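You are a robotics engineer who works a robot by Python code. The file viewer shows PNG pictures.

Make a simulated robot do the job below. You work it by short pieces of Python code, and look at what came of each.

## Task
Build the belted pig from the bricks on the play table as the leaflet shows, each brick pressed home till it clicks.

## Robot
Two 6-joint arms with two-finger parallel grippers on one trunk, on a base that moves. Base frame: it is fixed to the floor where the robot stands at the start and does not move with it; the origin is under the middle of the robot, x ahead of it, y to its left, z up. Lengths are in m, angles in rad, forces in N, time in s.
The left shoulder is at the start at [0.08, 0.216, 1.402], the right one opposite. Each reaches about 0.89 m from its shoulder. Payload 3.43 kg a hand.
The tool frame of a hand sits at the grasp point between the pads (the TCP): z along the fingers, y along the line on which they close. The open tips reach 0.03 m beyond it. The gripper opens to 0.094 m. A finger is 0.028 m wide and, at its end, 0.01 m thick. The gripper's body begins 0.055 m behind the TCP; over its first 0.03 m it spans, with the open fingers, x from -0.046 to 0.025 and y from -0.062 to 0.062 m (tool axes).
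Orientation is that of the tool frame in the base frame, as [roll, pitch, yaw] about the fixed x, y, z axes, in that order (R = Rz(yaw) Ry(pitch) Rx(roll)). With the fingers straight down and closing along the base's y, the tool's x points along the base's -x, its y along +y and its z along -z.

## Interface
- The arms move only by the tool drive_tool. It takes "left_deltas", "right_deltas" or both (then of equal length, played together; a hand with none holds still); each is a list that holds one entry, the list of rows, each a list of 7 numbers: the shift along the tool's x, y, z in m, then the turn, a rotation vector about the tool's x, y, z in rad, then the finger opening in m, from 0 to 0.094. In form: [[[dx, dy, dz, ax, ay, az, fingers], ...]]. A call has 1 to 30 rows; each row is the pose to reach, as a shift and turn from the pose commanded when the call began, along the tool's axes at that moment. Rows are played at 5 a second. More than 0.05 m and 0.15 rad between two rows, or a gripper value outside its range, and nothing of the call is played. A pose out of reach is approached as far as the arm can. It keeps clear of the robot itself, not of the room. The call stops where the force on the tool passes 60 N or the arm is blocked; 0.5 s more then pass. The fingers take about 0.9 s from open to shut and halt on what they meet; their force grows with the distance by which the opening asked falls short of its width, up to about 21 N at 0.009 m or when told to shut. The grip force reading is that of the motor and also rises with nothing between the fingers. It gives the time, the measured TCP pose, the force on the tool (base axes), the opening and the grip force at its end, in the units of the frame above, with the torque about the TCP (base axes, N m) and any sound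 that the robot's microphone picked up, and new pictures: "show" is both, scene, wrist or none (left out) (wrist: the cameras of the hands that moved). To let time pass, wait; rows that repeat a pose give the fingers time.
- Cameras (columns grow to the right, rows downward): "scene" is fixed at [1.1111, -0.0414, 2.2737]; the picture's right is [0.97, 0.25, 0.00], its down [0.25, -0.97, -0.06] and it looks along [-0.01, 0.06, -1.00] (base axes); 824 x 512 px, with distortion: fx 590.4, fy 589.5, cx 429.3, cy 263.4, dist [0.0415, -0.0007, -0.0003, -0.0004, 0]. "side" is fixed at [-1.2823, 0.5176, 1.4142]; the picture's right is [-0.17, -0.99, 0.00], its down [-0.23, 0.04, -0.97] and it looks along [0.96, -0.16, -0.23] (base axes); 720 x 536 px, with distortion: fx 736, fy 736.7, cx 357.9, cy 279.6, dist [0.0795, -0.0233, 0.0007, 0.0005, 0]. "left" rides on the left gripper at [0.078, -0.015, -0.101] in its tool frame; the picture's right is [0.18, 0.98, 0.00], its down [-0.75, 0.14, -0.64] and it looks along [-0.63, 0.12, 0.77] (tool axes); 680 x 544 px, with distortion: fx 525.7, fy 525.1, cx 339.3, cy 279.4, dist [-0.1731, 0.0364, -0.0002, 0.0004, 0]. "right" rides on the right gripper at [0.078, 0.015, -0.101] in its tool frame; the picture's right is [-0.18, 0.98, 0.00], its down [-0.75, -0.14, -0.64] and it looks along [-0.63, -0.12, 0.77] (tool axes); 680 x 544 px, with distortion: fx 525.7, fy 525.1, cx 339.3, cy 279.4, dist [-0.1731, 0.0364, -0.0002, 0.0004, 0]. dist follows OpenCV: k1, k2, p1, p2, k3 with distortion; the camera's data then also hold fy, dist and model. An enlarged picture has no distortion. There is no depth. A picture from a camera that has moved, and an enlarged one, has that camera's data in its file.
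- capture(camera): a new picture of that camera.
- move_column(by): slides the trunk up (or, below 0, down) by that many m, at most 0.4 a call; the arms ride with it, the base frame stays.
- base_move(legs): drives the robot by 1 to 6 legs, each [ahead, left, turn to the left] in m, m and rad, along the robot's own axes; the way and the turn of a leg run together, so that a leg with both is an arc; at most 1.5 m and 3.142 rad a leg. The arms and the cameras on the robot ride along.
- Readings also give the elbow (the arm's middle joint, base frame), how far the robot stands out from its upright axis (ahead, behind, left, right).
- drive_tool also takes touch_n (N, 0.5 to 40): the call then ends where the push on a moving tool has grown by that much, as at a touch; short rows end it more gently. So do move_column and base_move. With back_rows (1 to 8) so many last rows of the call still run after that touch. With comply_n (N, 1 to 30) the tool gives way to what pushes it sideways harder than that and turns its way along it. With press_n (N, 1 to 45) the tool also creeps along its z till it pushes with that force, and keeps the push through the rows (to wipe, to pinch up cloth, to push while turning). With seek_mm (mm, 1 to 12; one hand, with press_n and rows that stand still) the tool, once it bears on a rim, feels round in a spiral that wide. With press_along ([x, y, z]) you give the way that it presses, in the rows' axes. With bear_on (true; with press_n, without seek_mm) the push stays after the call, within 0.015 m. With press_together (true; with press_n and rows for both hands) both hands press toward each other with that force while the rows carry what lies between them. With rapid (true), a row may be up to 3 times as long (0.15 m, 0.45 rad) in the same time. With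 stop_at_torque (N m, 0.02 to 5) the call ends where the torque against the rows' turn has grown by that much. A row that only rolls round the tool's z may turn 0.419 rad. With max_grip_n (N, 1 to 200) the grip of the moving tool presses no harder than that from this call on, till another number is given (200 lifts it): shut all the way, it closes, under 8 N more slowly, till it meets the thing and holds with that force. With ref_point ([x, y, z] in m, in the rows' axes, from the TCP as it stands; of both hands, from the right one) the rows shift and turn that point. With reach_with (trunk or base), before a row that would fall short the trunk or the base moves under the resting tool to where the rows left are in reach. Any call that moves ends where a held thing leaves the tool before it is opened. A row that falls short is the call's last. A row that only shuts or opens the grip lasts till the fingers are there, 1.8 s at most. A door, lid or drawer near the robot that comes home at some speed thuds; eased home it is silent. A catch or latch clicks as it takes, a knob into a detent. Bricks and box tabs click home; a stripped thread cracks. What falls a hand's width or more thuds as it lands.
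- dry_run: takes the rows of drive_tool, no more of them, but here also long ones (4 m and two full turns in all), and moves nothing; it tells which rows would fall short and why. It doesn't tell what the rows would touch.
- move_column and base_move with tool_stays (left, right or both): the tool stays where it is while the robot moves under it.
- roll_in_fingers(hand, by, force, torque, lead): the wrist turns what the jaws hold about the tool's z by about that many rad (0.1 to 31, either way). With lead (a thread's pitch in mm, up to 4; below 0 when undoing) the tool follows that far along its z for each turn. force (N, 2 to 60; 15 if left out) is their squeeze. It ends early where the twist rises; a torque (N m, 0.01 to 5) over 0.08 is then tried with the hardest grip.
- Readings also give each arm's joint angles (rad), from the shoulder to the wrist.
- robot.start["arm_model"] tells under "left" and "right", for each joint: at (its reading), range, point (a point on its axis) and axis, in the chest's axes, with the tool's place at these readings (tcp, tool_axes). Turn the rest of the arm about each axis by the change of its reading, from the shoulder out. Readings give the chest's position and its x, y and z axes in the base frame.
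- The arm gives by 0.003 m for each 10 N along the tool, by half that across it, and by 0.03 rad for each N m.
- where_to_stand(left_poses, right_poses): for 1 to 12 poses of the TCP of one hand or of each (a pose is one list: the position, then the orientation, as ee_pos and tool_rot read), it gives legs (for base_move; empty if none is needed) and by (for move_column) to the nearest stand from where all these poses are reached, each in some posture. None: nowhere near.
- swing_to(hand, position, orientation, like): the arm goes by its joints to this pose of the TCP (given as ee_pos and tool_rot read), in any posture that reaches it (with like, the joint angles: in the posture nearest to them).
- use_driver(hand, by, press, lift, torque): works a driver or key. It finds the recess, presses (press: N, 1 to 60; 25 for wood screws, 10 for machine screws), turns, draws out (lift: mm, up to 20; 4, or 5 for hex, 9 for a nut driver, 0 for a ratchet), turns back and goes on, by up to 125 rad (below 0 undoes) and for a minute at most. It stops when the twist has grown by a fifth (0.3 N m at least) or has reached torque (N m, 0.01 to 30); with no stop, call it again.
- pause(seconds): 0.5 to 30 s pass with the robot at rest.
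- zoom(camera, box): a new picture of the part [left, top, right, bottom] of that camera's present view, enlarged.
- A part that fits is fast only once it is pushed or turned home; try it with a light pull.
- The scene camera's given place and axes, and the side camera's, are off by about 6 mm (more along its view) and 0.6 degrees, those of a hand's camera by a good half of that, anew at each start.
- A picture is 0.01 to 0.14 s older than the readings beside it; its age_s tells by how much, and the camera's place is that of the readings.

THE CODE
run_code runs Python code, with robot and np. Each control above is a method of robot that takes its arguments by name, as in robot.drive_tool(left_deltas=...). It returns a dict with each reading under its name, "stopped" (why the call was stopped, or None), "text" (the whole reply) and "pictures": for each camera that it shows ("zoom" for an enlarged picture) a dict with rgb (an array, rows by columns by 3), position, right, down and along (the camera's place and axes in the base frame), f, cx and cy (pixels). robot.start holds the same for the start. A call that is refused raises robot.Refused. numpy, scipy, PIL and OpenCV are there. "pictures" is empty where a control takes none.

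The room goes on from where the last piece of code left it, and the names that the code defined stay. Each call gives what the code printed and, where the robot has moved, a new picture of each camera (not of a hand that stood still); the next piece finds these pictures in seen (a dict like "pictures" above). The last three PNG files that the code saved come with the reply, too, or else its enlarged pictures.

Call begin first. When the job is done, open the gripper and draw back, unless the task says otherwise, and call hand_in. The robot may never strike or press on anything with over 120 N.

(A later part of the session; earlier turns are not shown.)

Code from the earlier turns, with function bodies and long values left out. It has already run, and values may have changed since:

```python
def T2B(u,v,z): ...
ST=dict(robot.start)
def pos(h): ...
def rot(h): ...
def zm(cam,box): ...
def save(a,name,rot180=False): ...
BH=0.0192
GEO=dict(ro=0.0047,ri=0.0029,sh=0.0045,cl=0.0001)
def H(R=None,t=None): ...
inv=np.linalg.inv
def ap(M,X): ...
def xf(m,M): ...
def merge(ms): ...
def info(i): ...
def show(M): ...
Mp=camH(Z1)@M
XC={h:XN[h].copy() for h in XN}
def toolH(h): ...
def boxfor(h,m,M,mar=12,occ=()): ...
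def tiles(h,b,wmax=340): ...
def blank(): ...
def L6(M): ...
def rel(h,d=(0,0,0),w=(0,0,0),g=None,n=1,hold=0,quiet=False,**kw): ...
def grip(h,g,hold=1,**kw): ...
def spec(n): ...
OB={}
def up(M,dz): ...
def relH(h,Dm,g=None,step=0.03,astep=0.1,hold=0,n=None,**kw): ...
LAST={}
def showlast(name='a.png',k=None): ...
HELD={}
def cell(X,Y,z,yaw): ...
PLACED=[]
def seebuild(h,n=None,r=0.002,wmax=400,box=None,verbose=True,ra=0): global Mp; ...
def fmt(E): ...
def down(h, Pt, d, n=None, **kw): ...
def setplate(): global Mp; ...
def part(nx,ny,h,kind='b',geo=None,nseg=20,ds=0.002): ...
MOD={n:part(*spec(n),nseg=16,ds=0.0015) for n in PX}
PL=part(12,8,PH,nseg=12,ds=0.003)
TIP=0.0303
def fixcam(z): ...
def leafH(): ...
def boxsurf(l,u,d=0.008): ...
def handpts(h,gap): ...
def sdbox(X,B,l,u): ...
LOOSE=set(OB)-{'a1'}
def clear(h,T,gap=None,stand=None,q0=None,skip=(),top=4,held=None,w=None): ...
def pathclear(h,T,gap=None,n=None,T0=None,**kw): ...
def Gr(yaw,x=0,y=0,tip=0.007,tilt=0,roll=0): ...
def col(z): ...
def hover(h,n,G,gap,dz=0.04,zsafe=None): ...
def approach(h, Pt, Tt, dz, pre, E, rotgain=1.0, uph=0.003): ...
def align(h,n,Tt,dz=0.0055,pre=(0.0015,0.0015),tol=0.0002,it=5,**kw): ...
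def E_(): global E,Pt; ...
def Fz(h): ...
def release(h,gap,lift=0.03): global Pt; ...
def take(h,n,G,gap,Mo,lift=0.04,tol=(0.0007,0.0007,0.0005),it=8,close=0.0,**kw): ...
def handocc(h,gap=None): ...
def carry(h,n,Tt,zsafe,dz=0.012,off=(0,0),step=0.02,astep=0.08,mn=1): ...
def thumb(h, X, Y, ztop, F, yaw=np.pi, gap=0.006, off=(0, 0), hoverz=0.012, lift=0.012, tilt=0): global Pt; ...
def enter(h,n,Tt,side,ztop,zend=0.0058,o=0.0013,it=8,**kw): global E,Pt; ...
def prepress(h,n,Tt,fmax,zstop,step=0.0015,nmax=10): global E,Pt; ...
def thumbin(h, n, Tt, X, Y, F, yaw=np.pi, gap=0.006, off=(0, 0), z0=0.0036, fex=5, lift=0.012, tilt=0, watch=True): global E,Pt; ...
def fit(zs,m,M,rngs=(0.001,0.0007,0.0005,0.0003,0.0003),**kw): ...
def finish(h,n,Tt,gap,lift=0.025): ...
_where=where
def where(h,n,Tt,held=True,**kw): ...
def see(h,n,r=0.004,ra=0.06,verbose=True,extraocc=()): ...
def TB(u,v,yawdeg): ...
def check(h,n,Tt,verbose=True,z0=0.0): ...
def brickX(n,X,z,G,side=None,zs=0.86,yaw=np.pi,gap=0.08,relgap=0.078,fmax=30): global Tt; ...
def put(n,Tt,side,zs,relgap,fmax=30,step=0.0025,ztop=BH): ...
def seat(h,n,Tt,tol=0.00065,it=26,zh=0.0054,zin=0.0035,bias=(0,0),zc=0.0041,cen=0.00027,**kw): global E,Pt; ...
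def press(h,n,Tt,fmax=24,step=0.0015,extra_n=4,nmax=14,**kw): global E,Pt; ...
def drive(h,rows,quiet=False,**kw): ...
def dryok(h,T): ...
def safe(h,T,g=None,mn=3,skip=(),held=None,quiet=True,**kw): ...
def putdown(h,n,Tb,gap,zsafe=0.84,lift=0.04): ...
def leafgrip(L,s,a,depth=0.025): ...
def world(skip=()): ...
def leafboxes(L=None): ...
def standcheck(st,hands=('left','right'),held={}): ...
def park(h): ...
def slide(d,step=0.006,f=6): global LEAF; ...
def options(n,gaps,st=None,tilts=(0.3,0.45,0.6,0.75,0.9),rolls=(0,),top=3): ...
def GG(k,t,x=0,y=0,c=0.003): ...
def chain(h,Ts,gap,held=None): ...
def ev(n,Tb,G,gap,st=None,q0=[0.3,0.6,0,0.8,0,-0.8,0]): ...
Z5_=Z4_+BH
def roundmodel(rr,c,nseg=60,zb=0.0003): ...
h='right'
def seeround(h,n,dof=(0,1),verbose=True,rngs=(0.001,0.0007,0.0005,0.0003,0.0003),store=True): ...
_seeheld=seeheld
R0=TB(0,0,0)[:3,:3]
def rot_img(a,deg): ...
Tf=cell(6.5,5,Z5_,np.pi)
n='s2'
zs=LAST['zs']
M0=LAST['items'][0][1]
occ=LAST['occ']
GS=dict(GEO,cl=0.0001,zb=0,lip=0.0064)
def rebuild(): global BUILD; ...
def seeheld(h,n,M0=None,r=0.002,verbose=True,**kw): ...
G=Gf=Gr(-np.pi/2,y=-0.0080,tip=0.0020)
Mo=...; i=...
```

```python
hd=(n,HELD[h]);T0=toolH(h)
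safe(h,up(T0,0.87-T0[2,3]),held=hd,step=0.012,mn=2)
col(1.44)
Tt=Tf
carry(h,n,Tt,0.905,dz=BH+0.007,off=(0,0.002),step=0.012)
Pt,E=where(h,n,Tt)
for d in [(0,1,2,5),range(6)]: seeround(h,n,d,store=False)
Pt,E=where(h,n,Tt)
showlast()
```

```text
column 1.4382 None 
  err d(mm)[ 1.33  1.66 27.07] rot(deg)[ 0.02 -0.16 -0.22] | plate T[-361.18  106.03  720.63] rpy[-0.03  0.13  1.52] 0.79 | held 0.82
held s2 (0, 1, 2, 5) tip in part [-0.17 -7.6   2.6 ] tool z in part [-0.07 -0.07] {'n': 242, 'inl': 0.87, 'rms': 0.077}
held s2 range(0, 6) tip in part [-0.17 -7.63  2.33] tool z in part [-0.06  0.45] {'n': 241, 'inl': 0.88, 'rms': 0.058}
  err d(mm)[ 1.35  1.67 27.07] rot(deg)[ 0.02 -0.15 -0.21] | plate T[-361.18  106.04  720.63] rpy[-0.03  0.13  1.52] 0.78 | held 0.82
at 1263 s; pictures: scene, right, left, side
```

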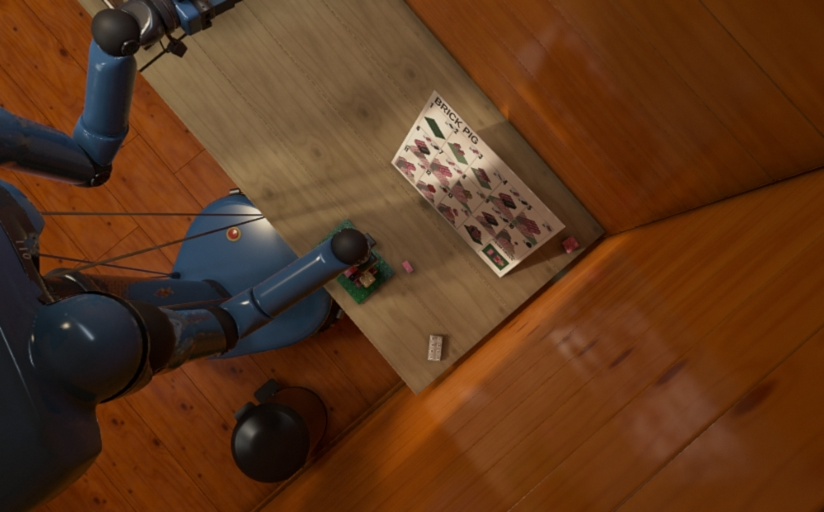

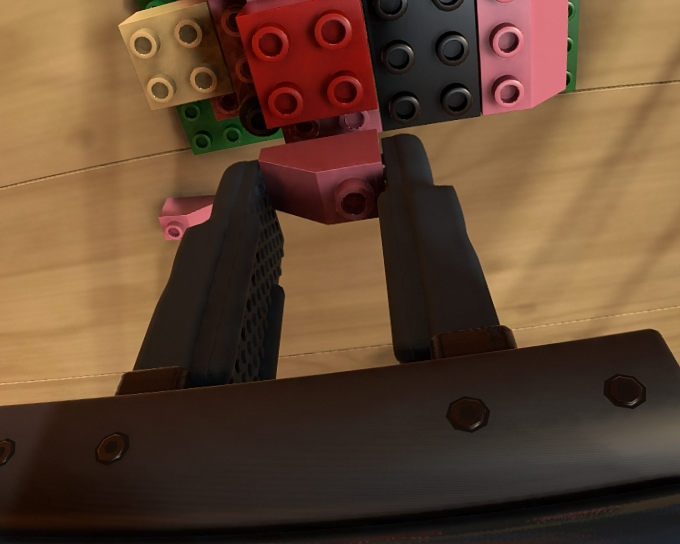

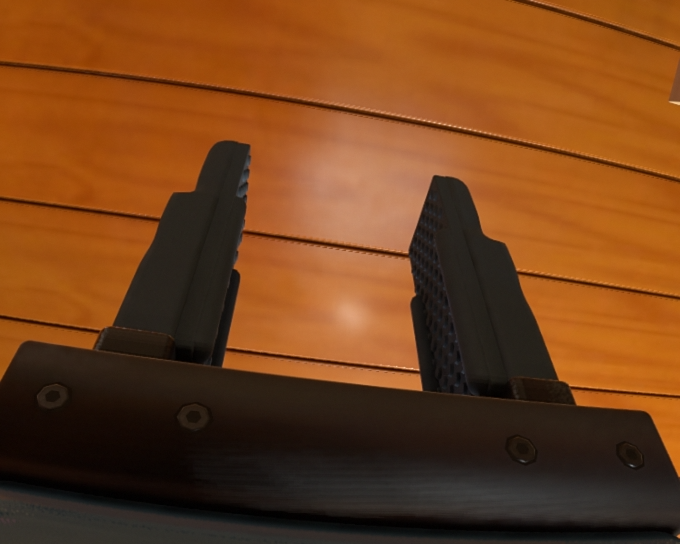

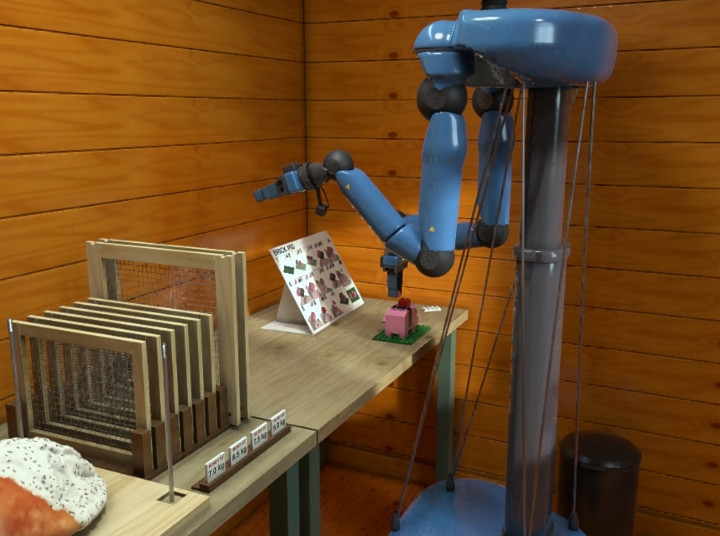

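```python
NOHELD=False
_where0=_where
def _where(h,n,Tt,held=True,**kw): return _where0(h,n,Tt,held=held and not NOHELD,**kw)
NOHELD=True
ok=enter(h,n,Tt,(0,1),BH,zend=0.0065);print('beside',ok)
if ok: ok=seat(h,n,Tt,tol=0.00055);print('in',ok,Fz(h))
LAST['items'].append((MOD[n],inv(XC[h])@HELD[h]));showlast();print(len(LAST['zs']))
save(zm('right',[200,60,460,268])['rgb'],'b.png')
```

```text
err d(mm)[ 1.35  1.67 27.06] rot(deg)[ 0.02 -0.15 -0.22] | plate T[-361.18  106.03  720.64] rpy[-0.03  0.13  1.52] 0.78 | held None
  err d(mm)[-0.97  0.64 21.37] rot(deg)[ 0.01 -0.17  0.33] | plate T[-361.19  107.37  719.02] rpy[-0.02  0.17  1.49] 0.78 | held None
  err d(mm)[-0.2   1.68 21.02] rot(deg)[ 0.02 -0.17  0.31] | plate T[-361.05  106.56  719.83] rpy[0.02 0.18 1.5 ] 0.76 | held None
beside True
right T[-345.8  137.6  844.3] F[ 0.9 -0.  -0.7] M[ 0.01 -0.02  0.03] gap 0.0315 gf 10.3 | stopped in row 4 (right hand): touch
right T[-346.9  140.3  844.8] F[ 0.1 -0.3  1.2] M[-0.02 -0.    0.01] gap 0.0315 gf 10.4 | stopped in row 5 (right hand): touch
seat False [-0.4, 2.0, 5.4] [0.1, -1.5, 6.2] [-0.3, -0.1, 5.8] [0.1, -0.9, 6.3] [0.1, -0.9, 6.0] [-0.3, -0.2, 5.9] T[-0.4, 2.1, 4.0] [-0.4, -1.3, 5.1] d(mm)[ 0.55 -1.14  5.66] rot(deg)[ 0.68  0.01 -0.06]
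in False -0.15
2
at 1288 s; pictures: scene, right, side, a.png, b.png
```

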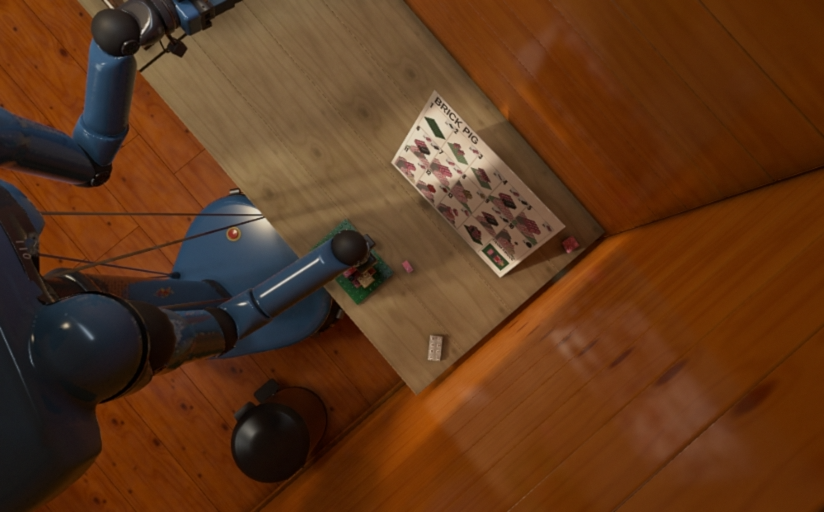

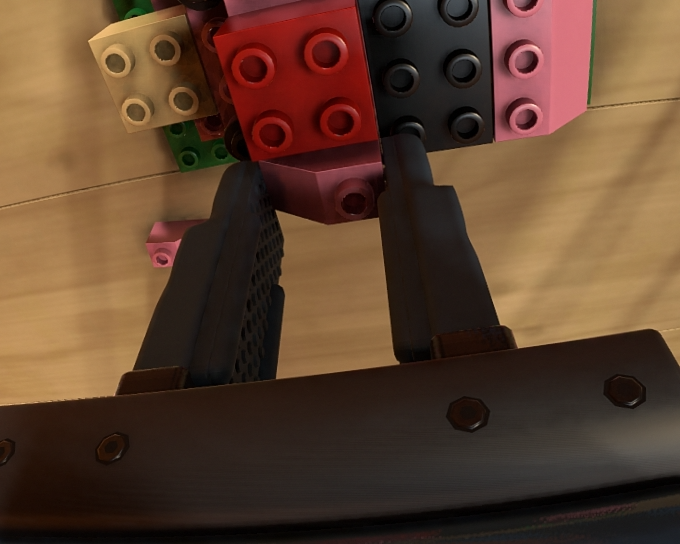

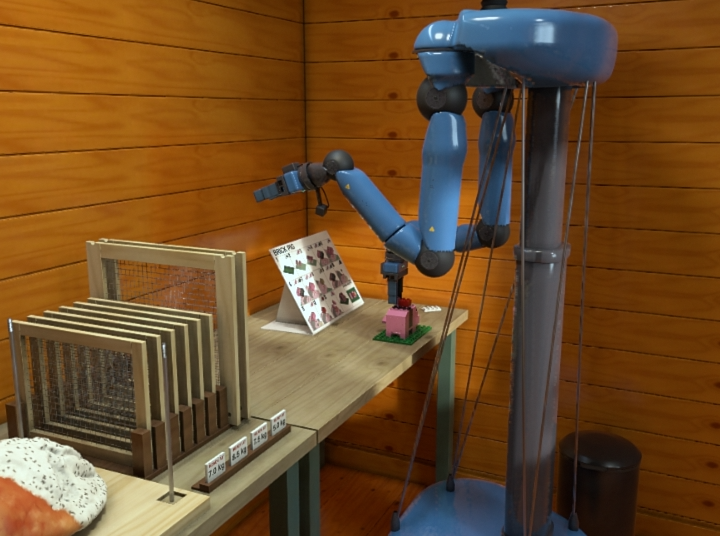

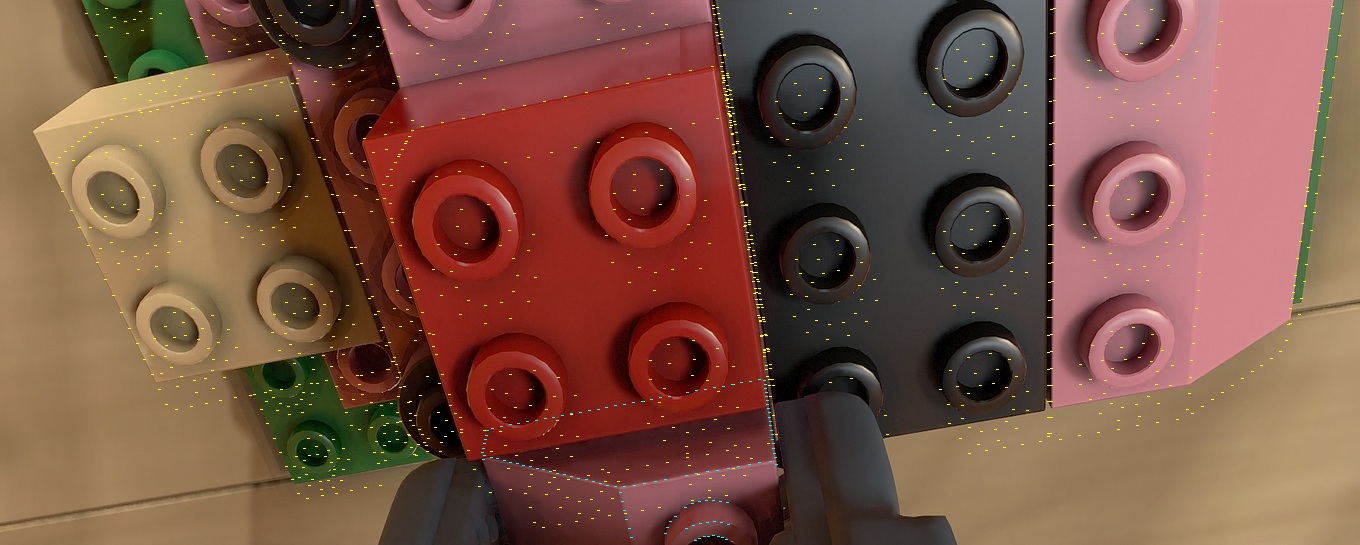

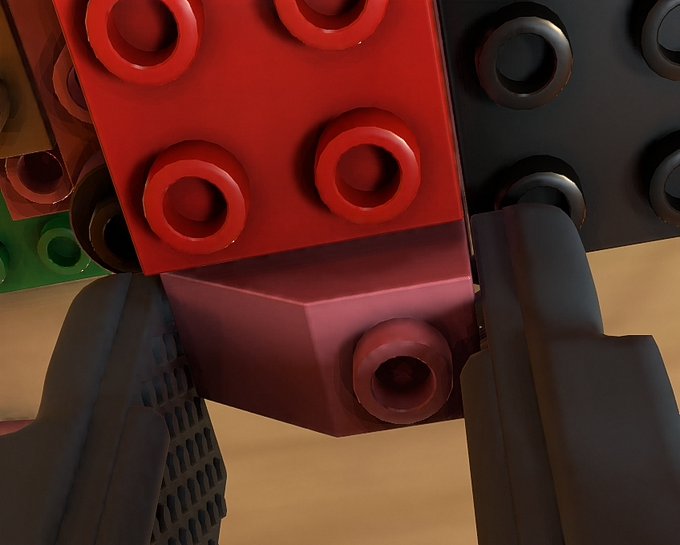

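```python
Pt,i,zs=seebuild(h,n,r=0.008,ra=0.03);setplate()
Pt,E=where(h,n,Tt,r=0.001)
LAST['items'].append((MOD[n],inv(XC[h])@HELD[h]));showlast()
print(ST['right_force'] if 'right_force' in ST else Fz(h))
```

```text
build T[-361.76  103.25  719.72] rpy[-0.08  0.11  1.19] {'n': 1149, 'inl': 0.77, 'rms': 0.075}
  err d(mm)[0.25 2.78 5.64] rot(deg)[ 0.4  -0.13 -0.18] | plate T[-361.77  103.24  719.74] rpy[-0.07  0.1   1.19] 0.76 | held None
-0.15
at 1288 s; pictures: a.png
```

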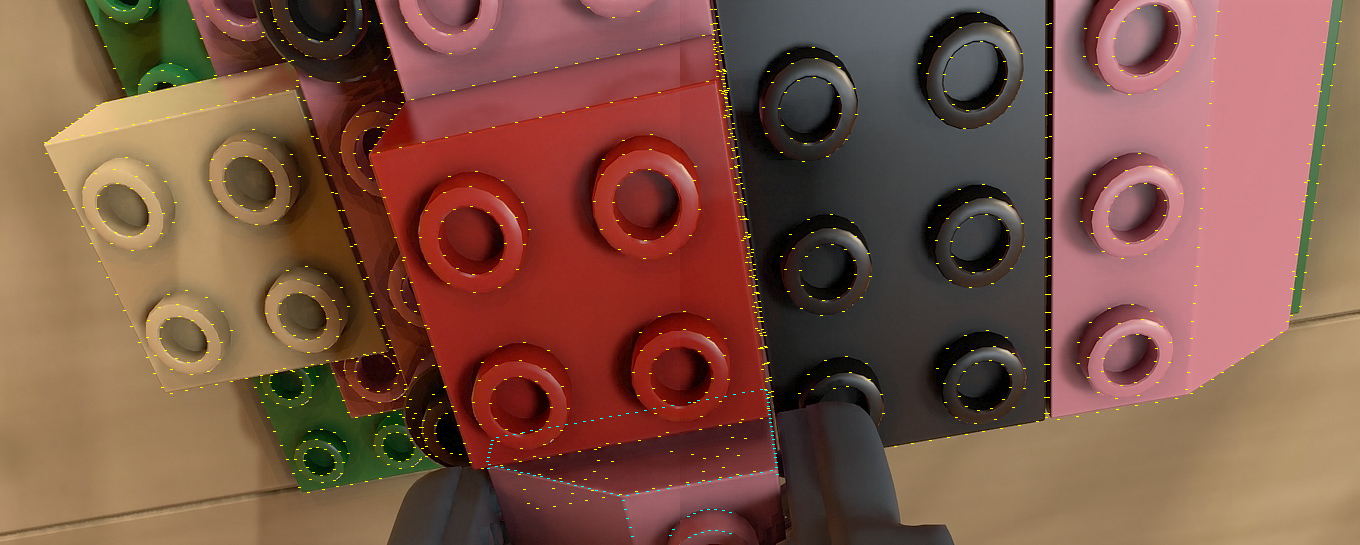

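```python
_seebuild0=seebuild
def seebuild(h,n=None,r=0.002,verbose=True,**kw):
    Pt,i,zs=_seebuild0(h,n,r=max(r,0.002),verbose=verbose,**kw)
    if i['inl']<0.62:
        kw2=dict(kw,ra=0.03);Pt,i,zs=_seebuild0(h,n,r=0.007,verbose=verbose,**kw2);print('  refound',i['inl'])
        assert i['inl']>0.6,'lost the build'
    setplate();return Pt,i,zs
seeround(h,n,range(6),store=False)
ok=seat(h,n,Tt,tol=0.00055,it=14);print('in',ok,Fz(h),show(Mp))
LAST['items'].append((MOD[n],inv(XC[h])@HELD[h]));showlast()
```

```text
held s2 range(0, 6) tip in part [-0.29 -8.3   1.69] tool z in part [-0.13 -0.32] {'n': 241, 'inl': 0.84, 'rms': 0.062}
right T[-347.1  135.1  844.6] F[ 1.  -0.2  1.3] M[ 0.   -0.02  0.  ] gap 0.0315 gf 10.2 | stopped in row 5 (right hand): touch
seat False T[0.1, 0.6, 2.4] [0.3, 0.5, 4.3] T[-0.0, 0.5, 3.1] T[0.1, 0.5, 3.0] T[0.1, 0.6, 2.9] T[0.1, 0.6, 2.5] T[0.1, 0.5, 2.4] [0.2, 0.5, 4.3] d(mm)[0.08 0.6  2.91] rot(deg)[-0.17 -0.25  0.38]
in False 0.36 T[-363.09   99.79  719.6 ] rpy[0.   0.   0.61]
at 1300 s; pictures: scene, right, side, a.png
```

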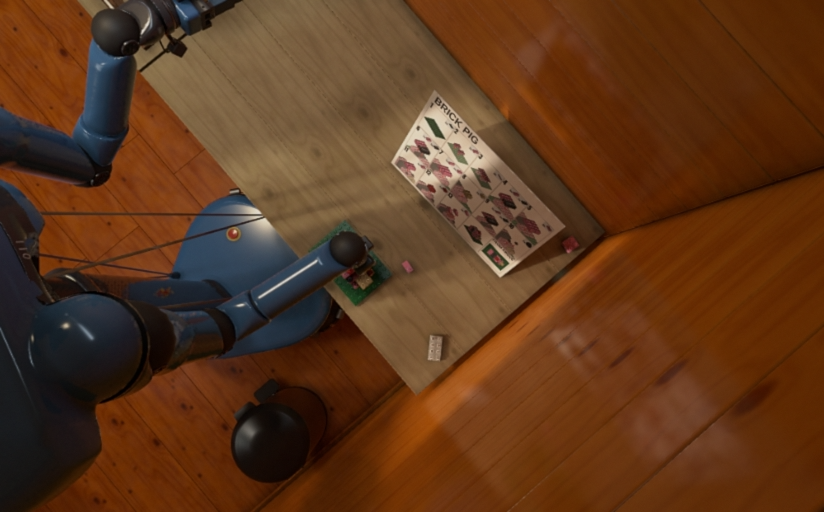

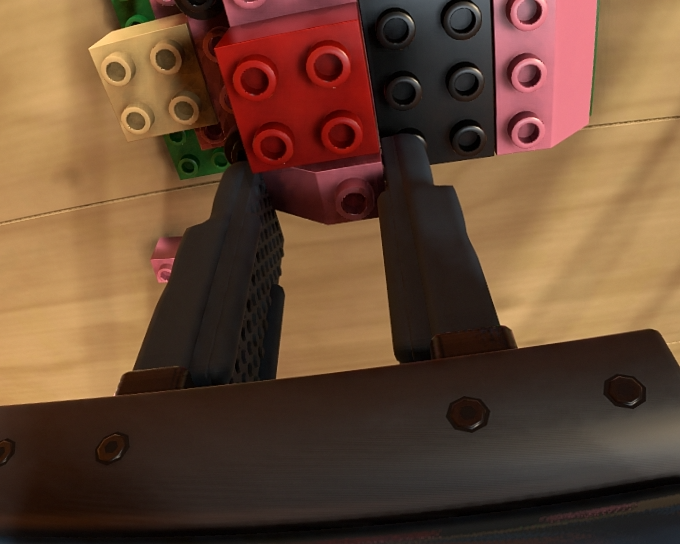

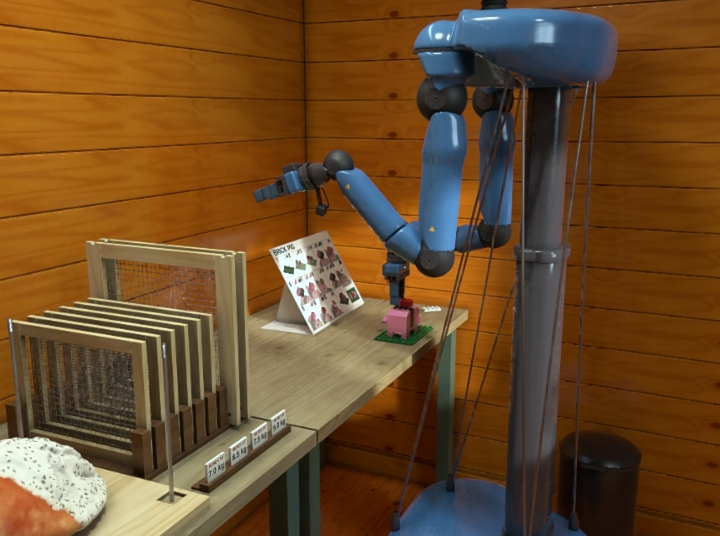

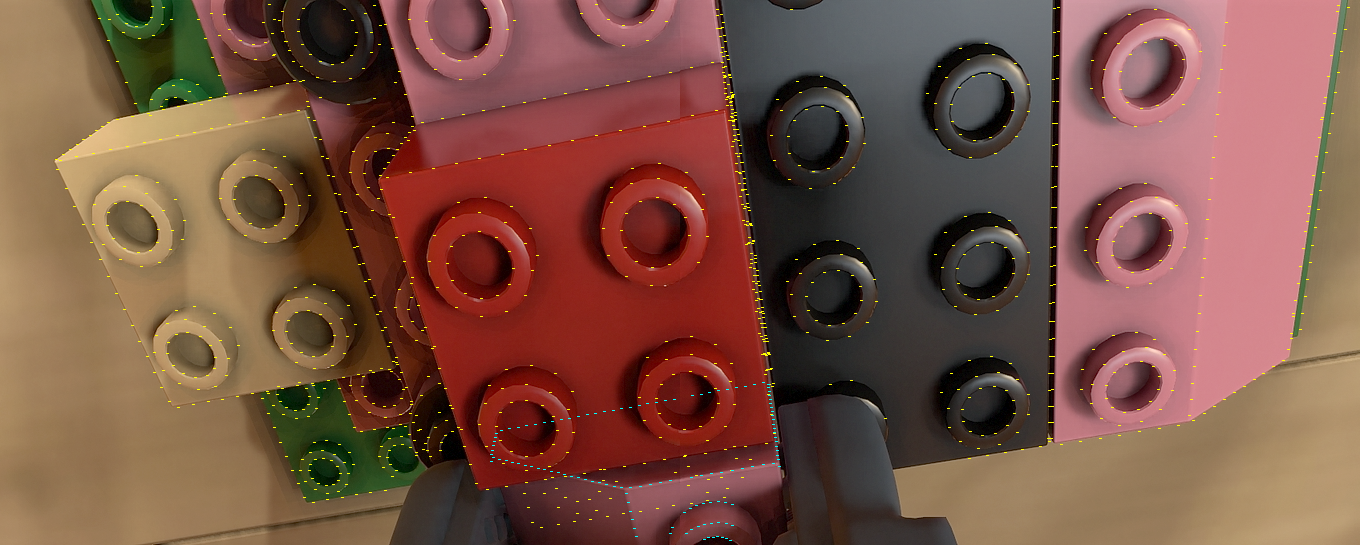

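```python
def seeear(h,n,dof,store=False):
    m=MOD[n];Mb=inv(XC[h])@Pt
    occ=handocc(h,ST[h+'_finger_gap']+0.003)+[(Mb@cell(6.5,3.5,Z5_,0),np.array([-.0165,-.0155,0]),np.array([.0165,.0155,BH+0.001]))];M=inv(XC[h])@HELD[h]
    zs=tiles(h,boxfor(h,m,M,15,occ),330)
    M,i=fit(zs,m,M,dof=dof,occ=occ,rngs=(0.001,0.0007,0.0005,0.0003,0.0003),prior=(.003,.003,.003,.1,.1,.05))
    Hh=XC[h]@M;LAST.update(zs=zs,items=[(m,M)],occ=occ)
    if store:HELD[h]=Hh
    Gi=inv(Hh);A=inv(Pt)@Hh;E=H(A[:3,:3]@Tt[:3,:3].T,A[:3,3]-Tt[:3,3])
    print('held',n,tuple(dof),'tip in part',np.round(ap(Gi,[[0,0,TIP]])[0]*1e3,2),'tool z',np.round(np.degrees(Gi[:2,2]),2),i['inl'],'| err',fmt(E))
seeear(h,n,range(6));seeear(h,n,(0,1,5),store=True)
for k in range(5):
    r=down(h,Pt,0.0007,n=3);Pt,E=where(h,n,Tt)
    if Fz(h)>5.5 or E[2,3]<0.0021 or 'click' in r['text']:break
seeear(h,n,range(6));showlast()
```

```text
held s2 (0, 1, 2, 3, 4, 5) tip in part [-0.17 -8.26  2.  ] tool z [ 0.1  -0.66] 0.94 | err d(mm)[0.14 0.1  3.27] rot(deg)[-0.75 -0.43  0.25]
held s2 (0, 1, 5) tip in part [-0.15 -7.89  2.27] tool z [-0.07 -0.07] 0.89 | err d(mm)[0.14 0.49 2.91] rot(deg)[-0.16 -0.25  0.11]
right T[-347.1  133.3  844.1] F[0.2 0.  2.7] M[-0.06  0.    0.02] gap 0.0315 gf 10.9 | 
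  err d(mm)[0.1  0.46 2.52] rot(deg)[-0.16 -0.24  0.12] | plate T[-363.07   99.8   720.02] rpy[0.01 0.18 0.59] 0.75 | held None
right T[-347.3  133.4  844. ] F[0.7 0.  3.1] M[-0.06  0.01  0.01] gap 0.0315 gf 10.7 | 
  err d(mm)[0.07 0.47 2.45] rot(deg)[-0.19 -0.27  0.08] | plate T[-363.33  100.03  719.98] rpy[0.03 0.2  0.63] 0.76 | held None
right T[-346.6  133.3  843.8] F[-1.2 -1.5  3.6] M[-0.06  0.01 -0.01] gap 0.0315 gf 10.6 | 
  err d(mm)[0.08 0.46 2.44] rot(deg)[-0.27 -0.19  0.09] | plate T[-362.82   99.97  719.88] rpy[0.01 0.16 0.63] 0.77 | held None
right T[-346.7  133.3  843.6] F[ 0.3 -0.6  5.8] M[-0.06  0.01  0.01] gap 0.0315 gf 10.1 | 
  err d(mm)[0.07 0.47 2.17] rot(deg)[-0.19 -0.25  0.08] | plate T[-363.06   99.93  719.91] rpy[-0.02  0.19  0.64] 0.74 | held None
held s2 (0, 1, 2, 3, 4, 5) tip in part [-0.17 -8.3   1.92] tool z [ 0.02 -0.58] 0.95 | err d(mm)[0.05 0.04 2.6 ] rot(deg)[-0.7  -0.34  0.06]
at 1304 s; pictures: scene, side, a.png
```

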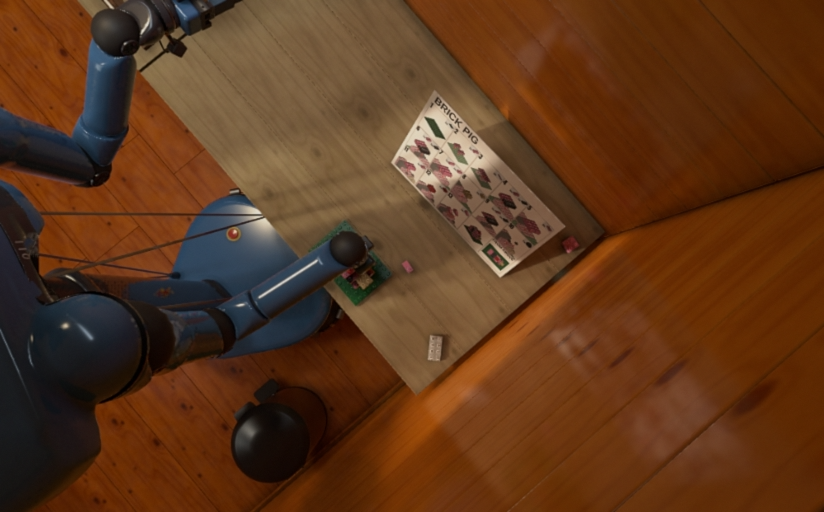

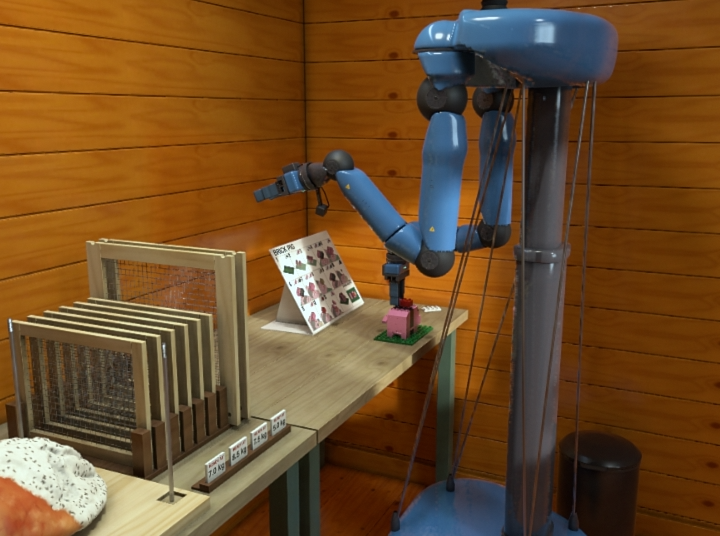

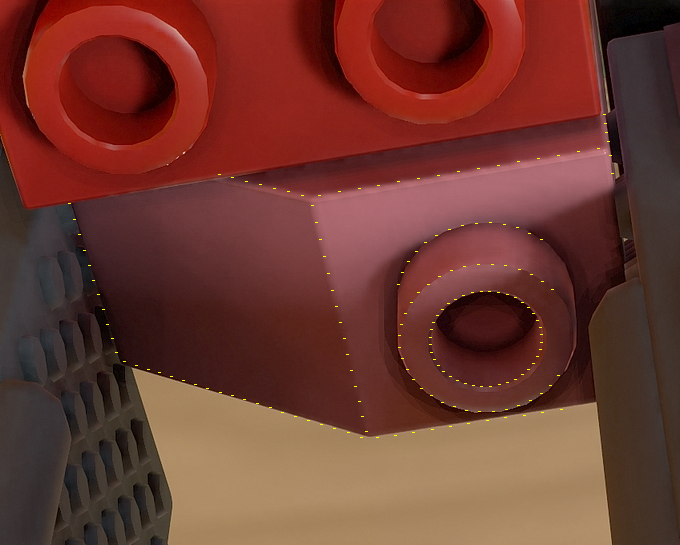

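```python
down(h,Pt,-0.0016,n=2)
rel(h,g=0.036,hold=2);down(h,Pt,-0.002,n=2,quiet=True);rel(h,g=0.041,hold=1,quiet=True)
down(h,Pt,-0.032,n=8)
Pt,E=check(h,n,Tt,z0=0.0026)
showlast()
assert np.abs(E[:2,3]).max()<0.0008 and E[2,3]<0.0042
c=thumbin(h,n,Tt,6,5,11,yaw=np.pi/2,gap=0.002,off=(0,0.005),z0=0.003,fex=5);print('click',c)
rel(h,g=0.04,hold=1,quiet=True)
Pt,E=check(h,n,Tt,z0=0.001)
showlast('b.png')
```

```text
right T[-346.7  133.3  843.6] F[0.5 0.2 1. ] M[-0.05 -0.02  0.  ] gap 0.0315 gf 10.4 | 
right T[-346.7  133.6  844. ] F[ 0.3 -0.3  0.3] M[-0.02  0.01  0.02] gap 0.0364 gf 0.1 | 
right T[-347.7  132.4  878.1] F[-0.3  0.2  0.7] M[-0.01  0.    0.  ] gap 0.0413 gf 0.1 | 
check s2 d(mm)[-0.24 -0.49  3.37] rot(deg)[-0.94  0.   -0.42] {'n': 216, 'inl': 0.83, 'rms': 0.065} | plate T[-363.95   99.08  719.6 ] rpy[0.   0.   0.81] 0.81
right T[-357.2  129.7  865.5] F[-0.3  1.4  0.1] M[-0.   -0.01  0.04] gap 0.0005 gf 0.1 | stopped in row 5 (right hand): touch
   F 2.8 tip over seated stud top 2.76 xy [-0.3 -0. ]
   F 4.4 tip over seated stud top 2.16 xy [-0.8 -0.5]
   F 7.2 tip over seated stud top 0.75 xy [-0.8 -0.3]
   F 7.4 tip over seated stud top 0.73 xy [-0.8 -0.3]
   F 12.2 tip over seated stud top 0.24 xy [ 0.2 -0.2]
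click False
check s2 d(mm)[ 0.25  0.21 -0.62] rot(deg)[-1.1  -1.31  0.29] {'n': 211, 'inl': 0.91, 'rms': 0.062} | plate T[-363.94  100.43  719.6 ] rpy[0.   0.   0.83] 0.79
at 1325 s; pictures: scene, right, side, a.png, b.png
```

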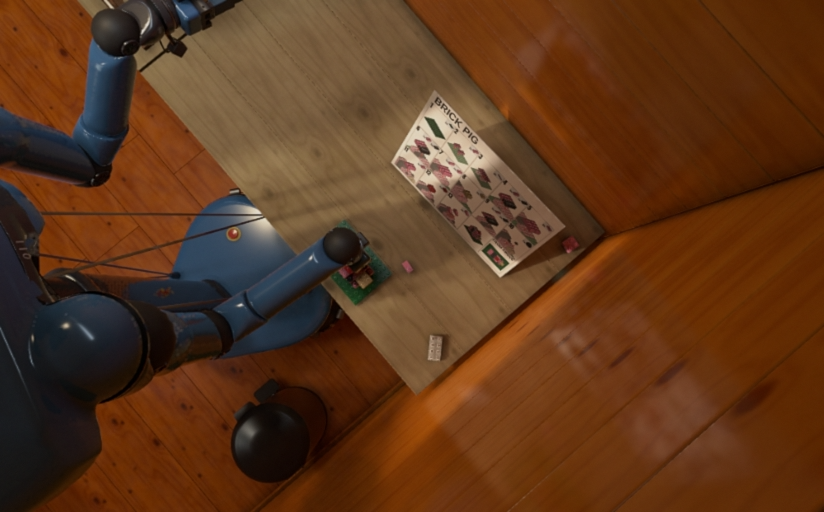

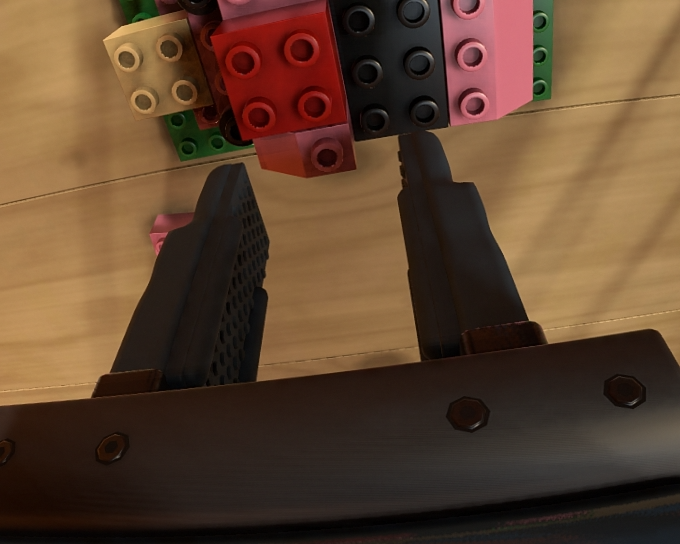

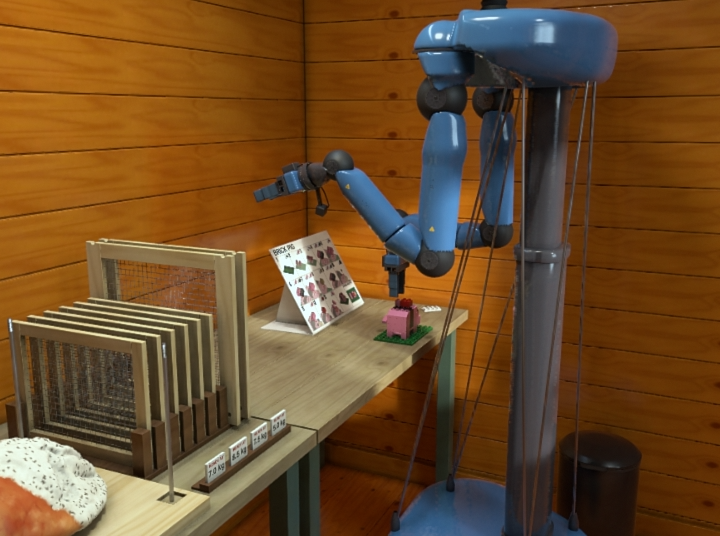

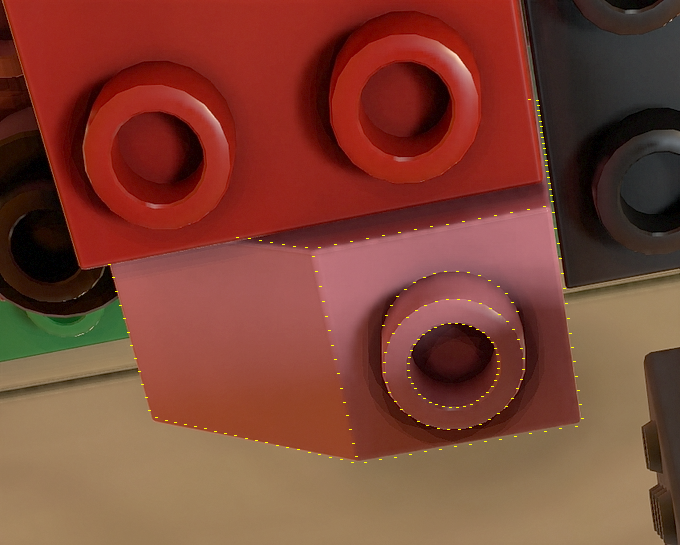

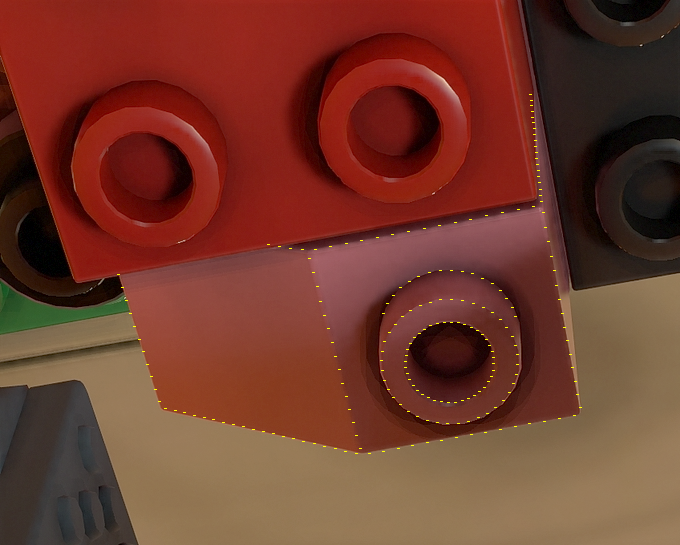

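```python
c=thumbin(h,n,Tt,6,5,16,yaw=np.pi/2,gap=0.020,off=(-0.0088,0.005),z0=0.001,fex=4);print('click',c)
rel(h,g=0.04,hold=1,quiet=True)
Pt,E=check(h,n,Tt,z0=0.0005)
showlast('b.png')
```

```text
right T[-366.6  129.7  862.5] F[-0.3  1.1  1.6] M[0.07 0.01 0.03] gap 0.0201 gf 0.0 | stopped in row 5 (right hand): touch
   F 2.7 tip over seated stud top 0.38 xy [-0.8  0.2]
right T[-364.5  129.1  862.7] F[-1.1  0.9  7.6] M[-0.01 -0.08  0.  ] gap 0.0199 gf 0.1 | heard: click
   F 7.6 tip over seated stud top 0.02 xy [-0.5  0.3]
   F 12.4 tip over seated stud top -0.14 xy [-0.6  0.4]
click True
check s2 d(mm)[ 0.19 -0.11 -0.52] rot(deg)[-1.16 -0.21  0.11] {'n': 231, 'inl': 0.95, 'rms': 0.057} | plate T[-364.31   99.91  719.6 ] rpy[0.   0.   0.87] 0.81
at 1334 s; pictures: scene, right, side, b.png
```

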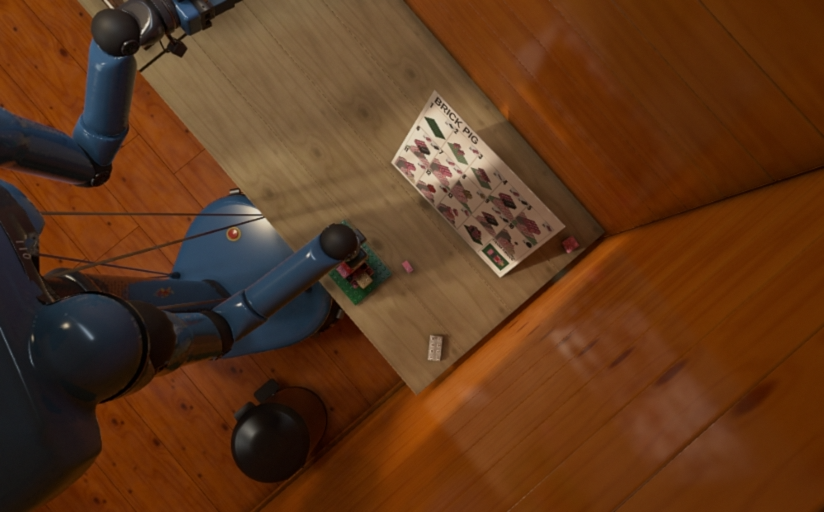

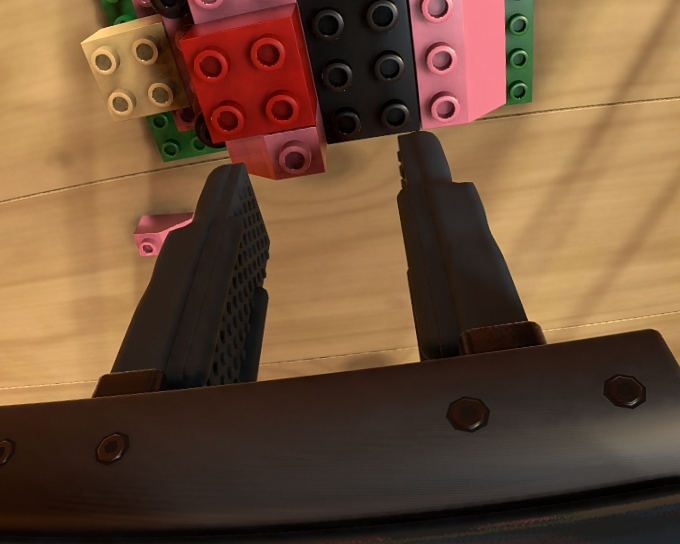

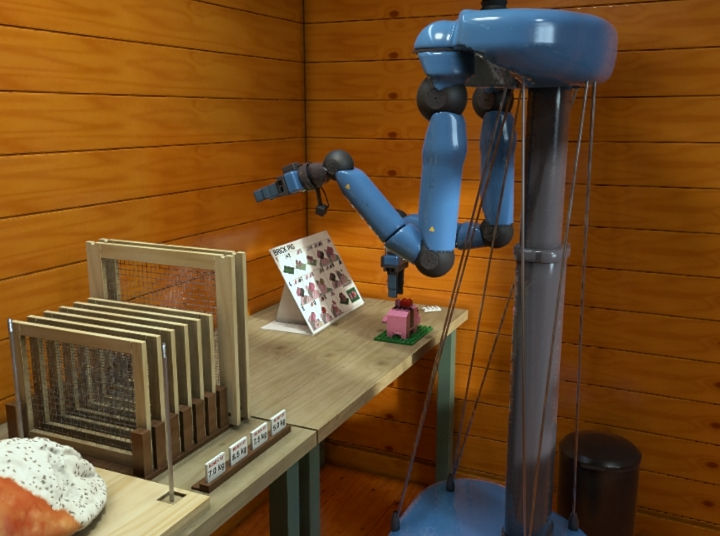

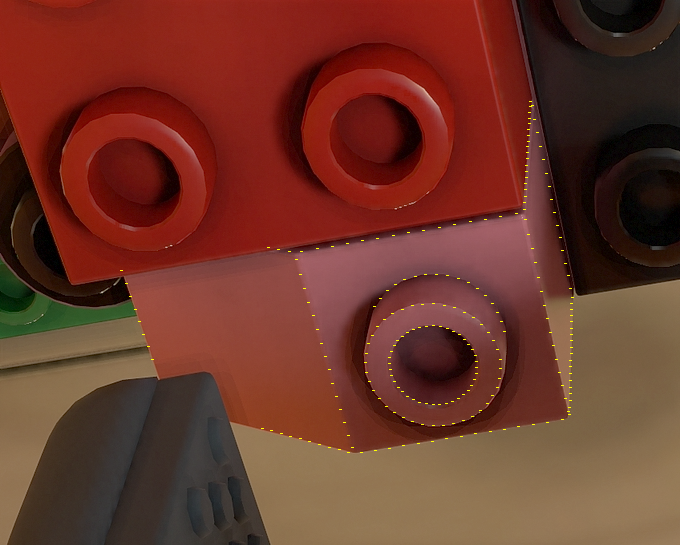

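```python
PLACED.append((n,Tt.copy()));rebuild()
n='s1';G=Gn=Gr(-np.pi/2,y=0.0082,tip=0.0020)
T0=toolH(h);safe(h,up(T0,0.915-T0[2,3]),mn=-5)
safe(h,H(R0@Gr(0)[:3,:3],T2B(-0.27,0.19,0.915)),g=0.044,quiet=False)
col(1.40)
print(ev(n,OB[n],G,0.044,q0=[0.3,0.3,0,1.1,0,-1.4,2.8]))
Tg=up(OB[n]@G,0.03)
safe(h,up(Tg,0.86-Tg[2,3]),quiet=False);safe(h,Tg,hold=1,quiet=False)
Mo,i=see(h,n);print(ST[h+'_joint angles'])
showlast()
```

```text
clear [(51.6, 'finger', 'pigstuds-s2'), (51.8, 'finger', 'pigstuds-red'), (55.6, 'finger', 'pig-red')]
right T[-271.2  189.8  913.7] F[ 0.3  0.2 -0.6] M[ 0.    0.01 -0.01] gap 0.0441 gf 0.1 | 
column 1.4001 None 
(0.0, [0.34, 0.16, 1.23, 0.0, -1.39, 2.91], [(38.7, 'finger', 'plate'), (44.4, 'body', 'pig-r2')])
clear [(55.8, 'finger', 'pig-s2'), (58.9, 'finger', 'pigstuds-s2'), (63.5, 'finger', 'pig-r2')]
right T[-255.2  216.6  859.8] F[-0.9 -0.1  0.4] M[-0.    0.04 -0.03] gap 0.0441 gf 0.1 | 
clear [(10.9, 'finger', 's1'), (32.1, 'finger', 'table'), (44.3, 'finger', 'plate')]
right T[-252.9  215.5  780.4] F[-0.5  0.9 -0.4] M[-0.    0.02  0.04] gap 0.0441 gf 0.0 | 
see s1 T[-255.56  205.68  718.44] rpy[ 0.    0.   -6.02] {'n': 268, 'inl': 0.71, 'rms': 0.062}
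[0.346, 0.141, 0.0, 1.353, -0.003, -1.494, 2.909]
at 1343 s; pictures: scene, right, left, side, a.png
```

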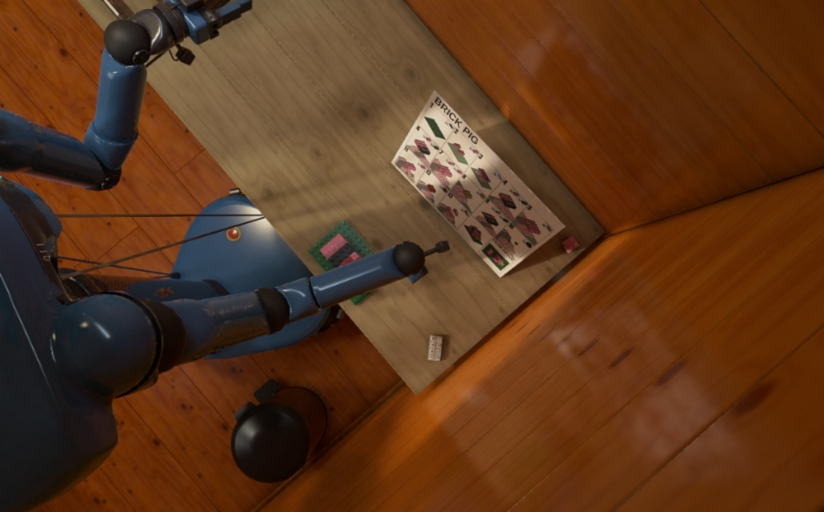

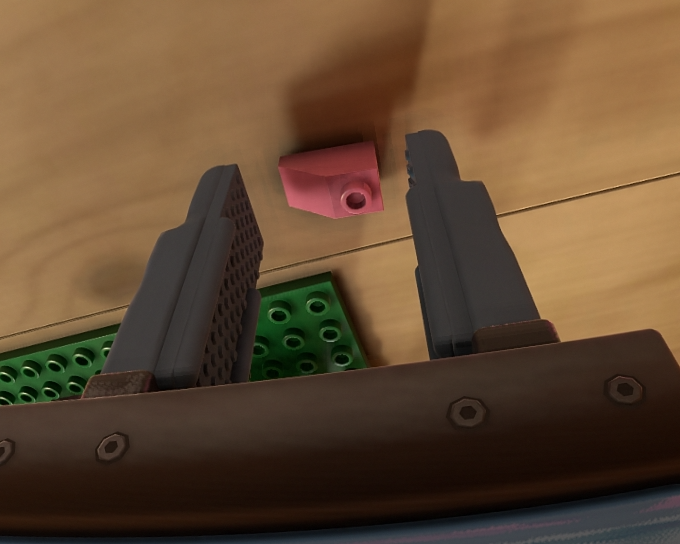

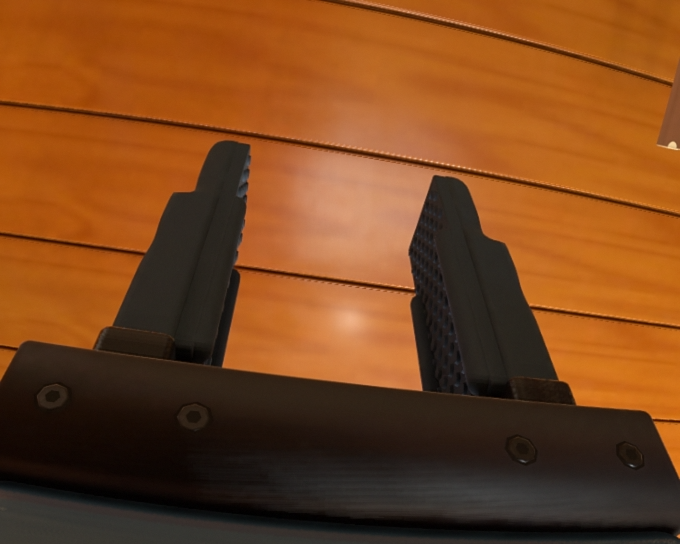

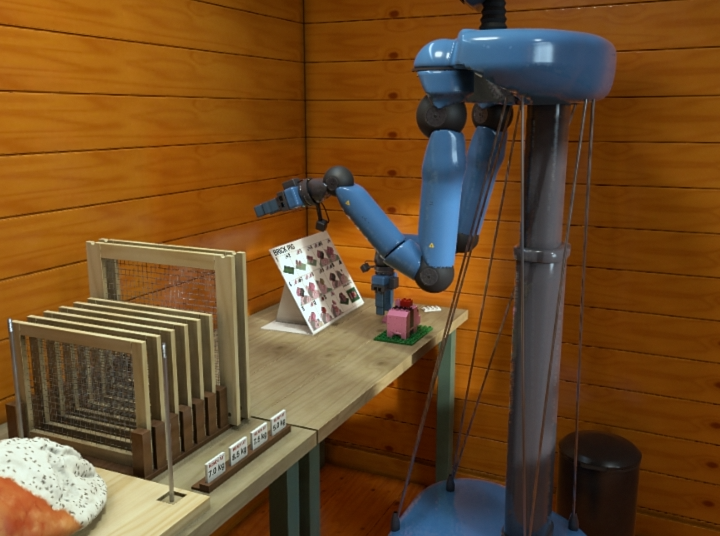

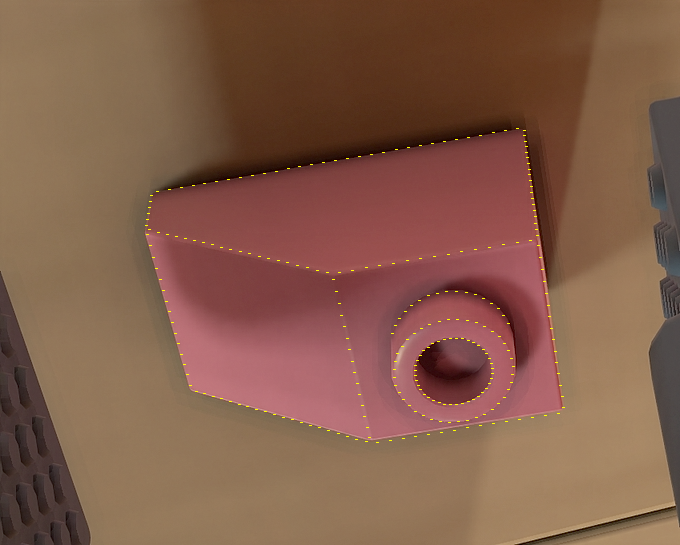

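```python
r=relH(h,Mo@up(G,0.004),g=0.044,n=8,hold=1,touch_n=3,quiet=True);assert not r['stopped']
Mo,i=see(h,n,r=0.002);x=L6(Mo@G);print(fmt(Mo@G))
rel(h,[x[0],x[1],0],x[3:],hold=2,quiet=True)
r=rel(h,rot(h).T@[0,0,-0.009],n=18,touch_n=1.5);assert r['stopped']
r=rel(h,rot(h).T@[0,0,-0.0006],n=2,hold=2)
for k in range(2):
    Mo,i=see(h,n,r=0.002,verbose=False);print('tip in part',np.round(ap(inv(Mo),[[0,0,TIP]])[0]*1e3,2),i['inl'],round(pos(h)[2]*1e3,1),Fz(h))
showlast()
```

```text
see s1 T[-256.29  206.38  719.3 ] rpy[ 0.    0.   -6.11] {'n': 268, 'inl': 0.74, 'rms': 0.056}
d(mm)[0.32 1.42 4.51] rot(deg)[ 0.1   0.02 -0.05]
right T[-254.5  215.5  749.5] F[ 0.7 -0.3  1. ] M[ 0.04  0.03 -0.02] gap 0.0441 gf 0.1 | stopped in row 14 (right hand): touch
right T[-254.8  214.3  749.5] F[-0.2 -0.2  0.9] M[0.02 0.03 0.01] gap 0.0441 gf 0.1 | 
tip in part [-0.01  7.82  0.84] 0.77 749.5 0.89
tip in part [-0.01  7.81  0.83] 0.75 749.5 0.89
at 1350 s; pictures: scene, right, side, a.png
```

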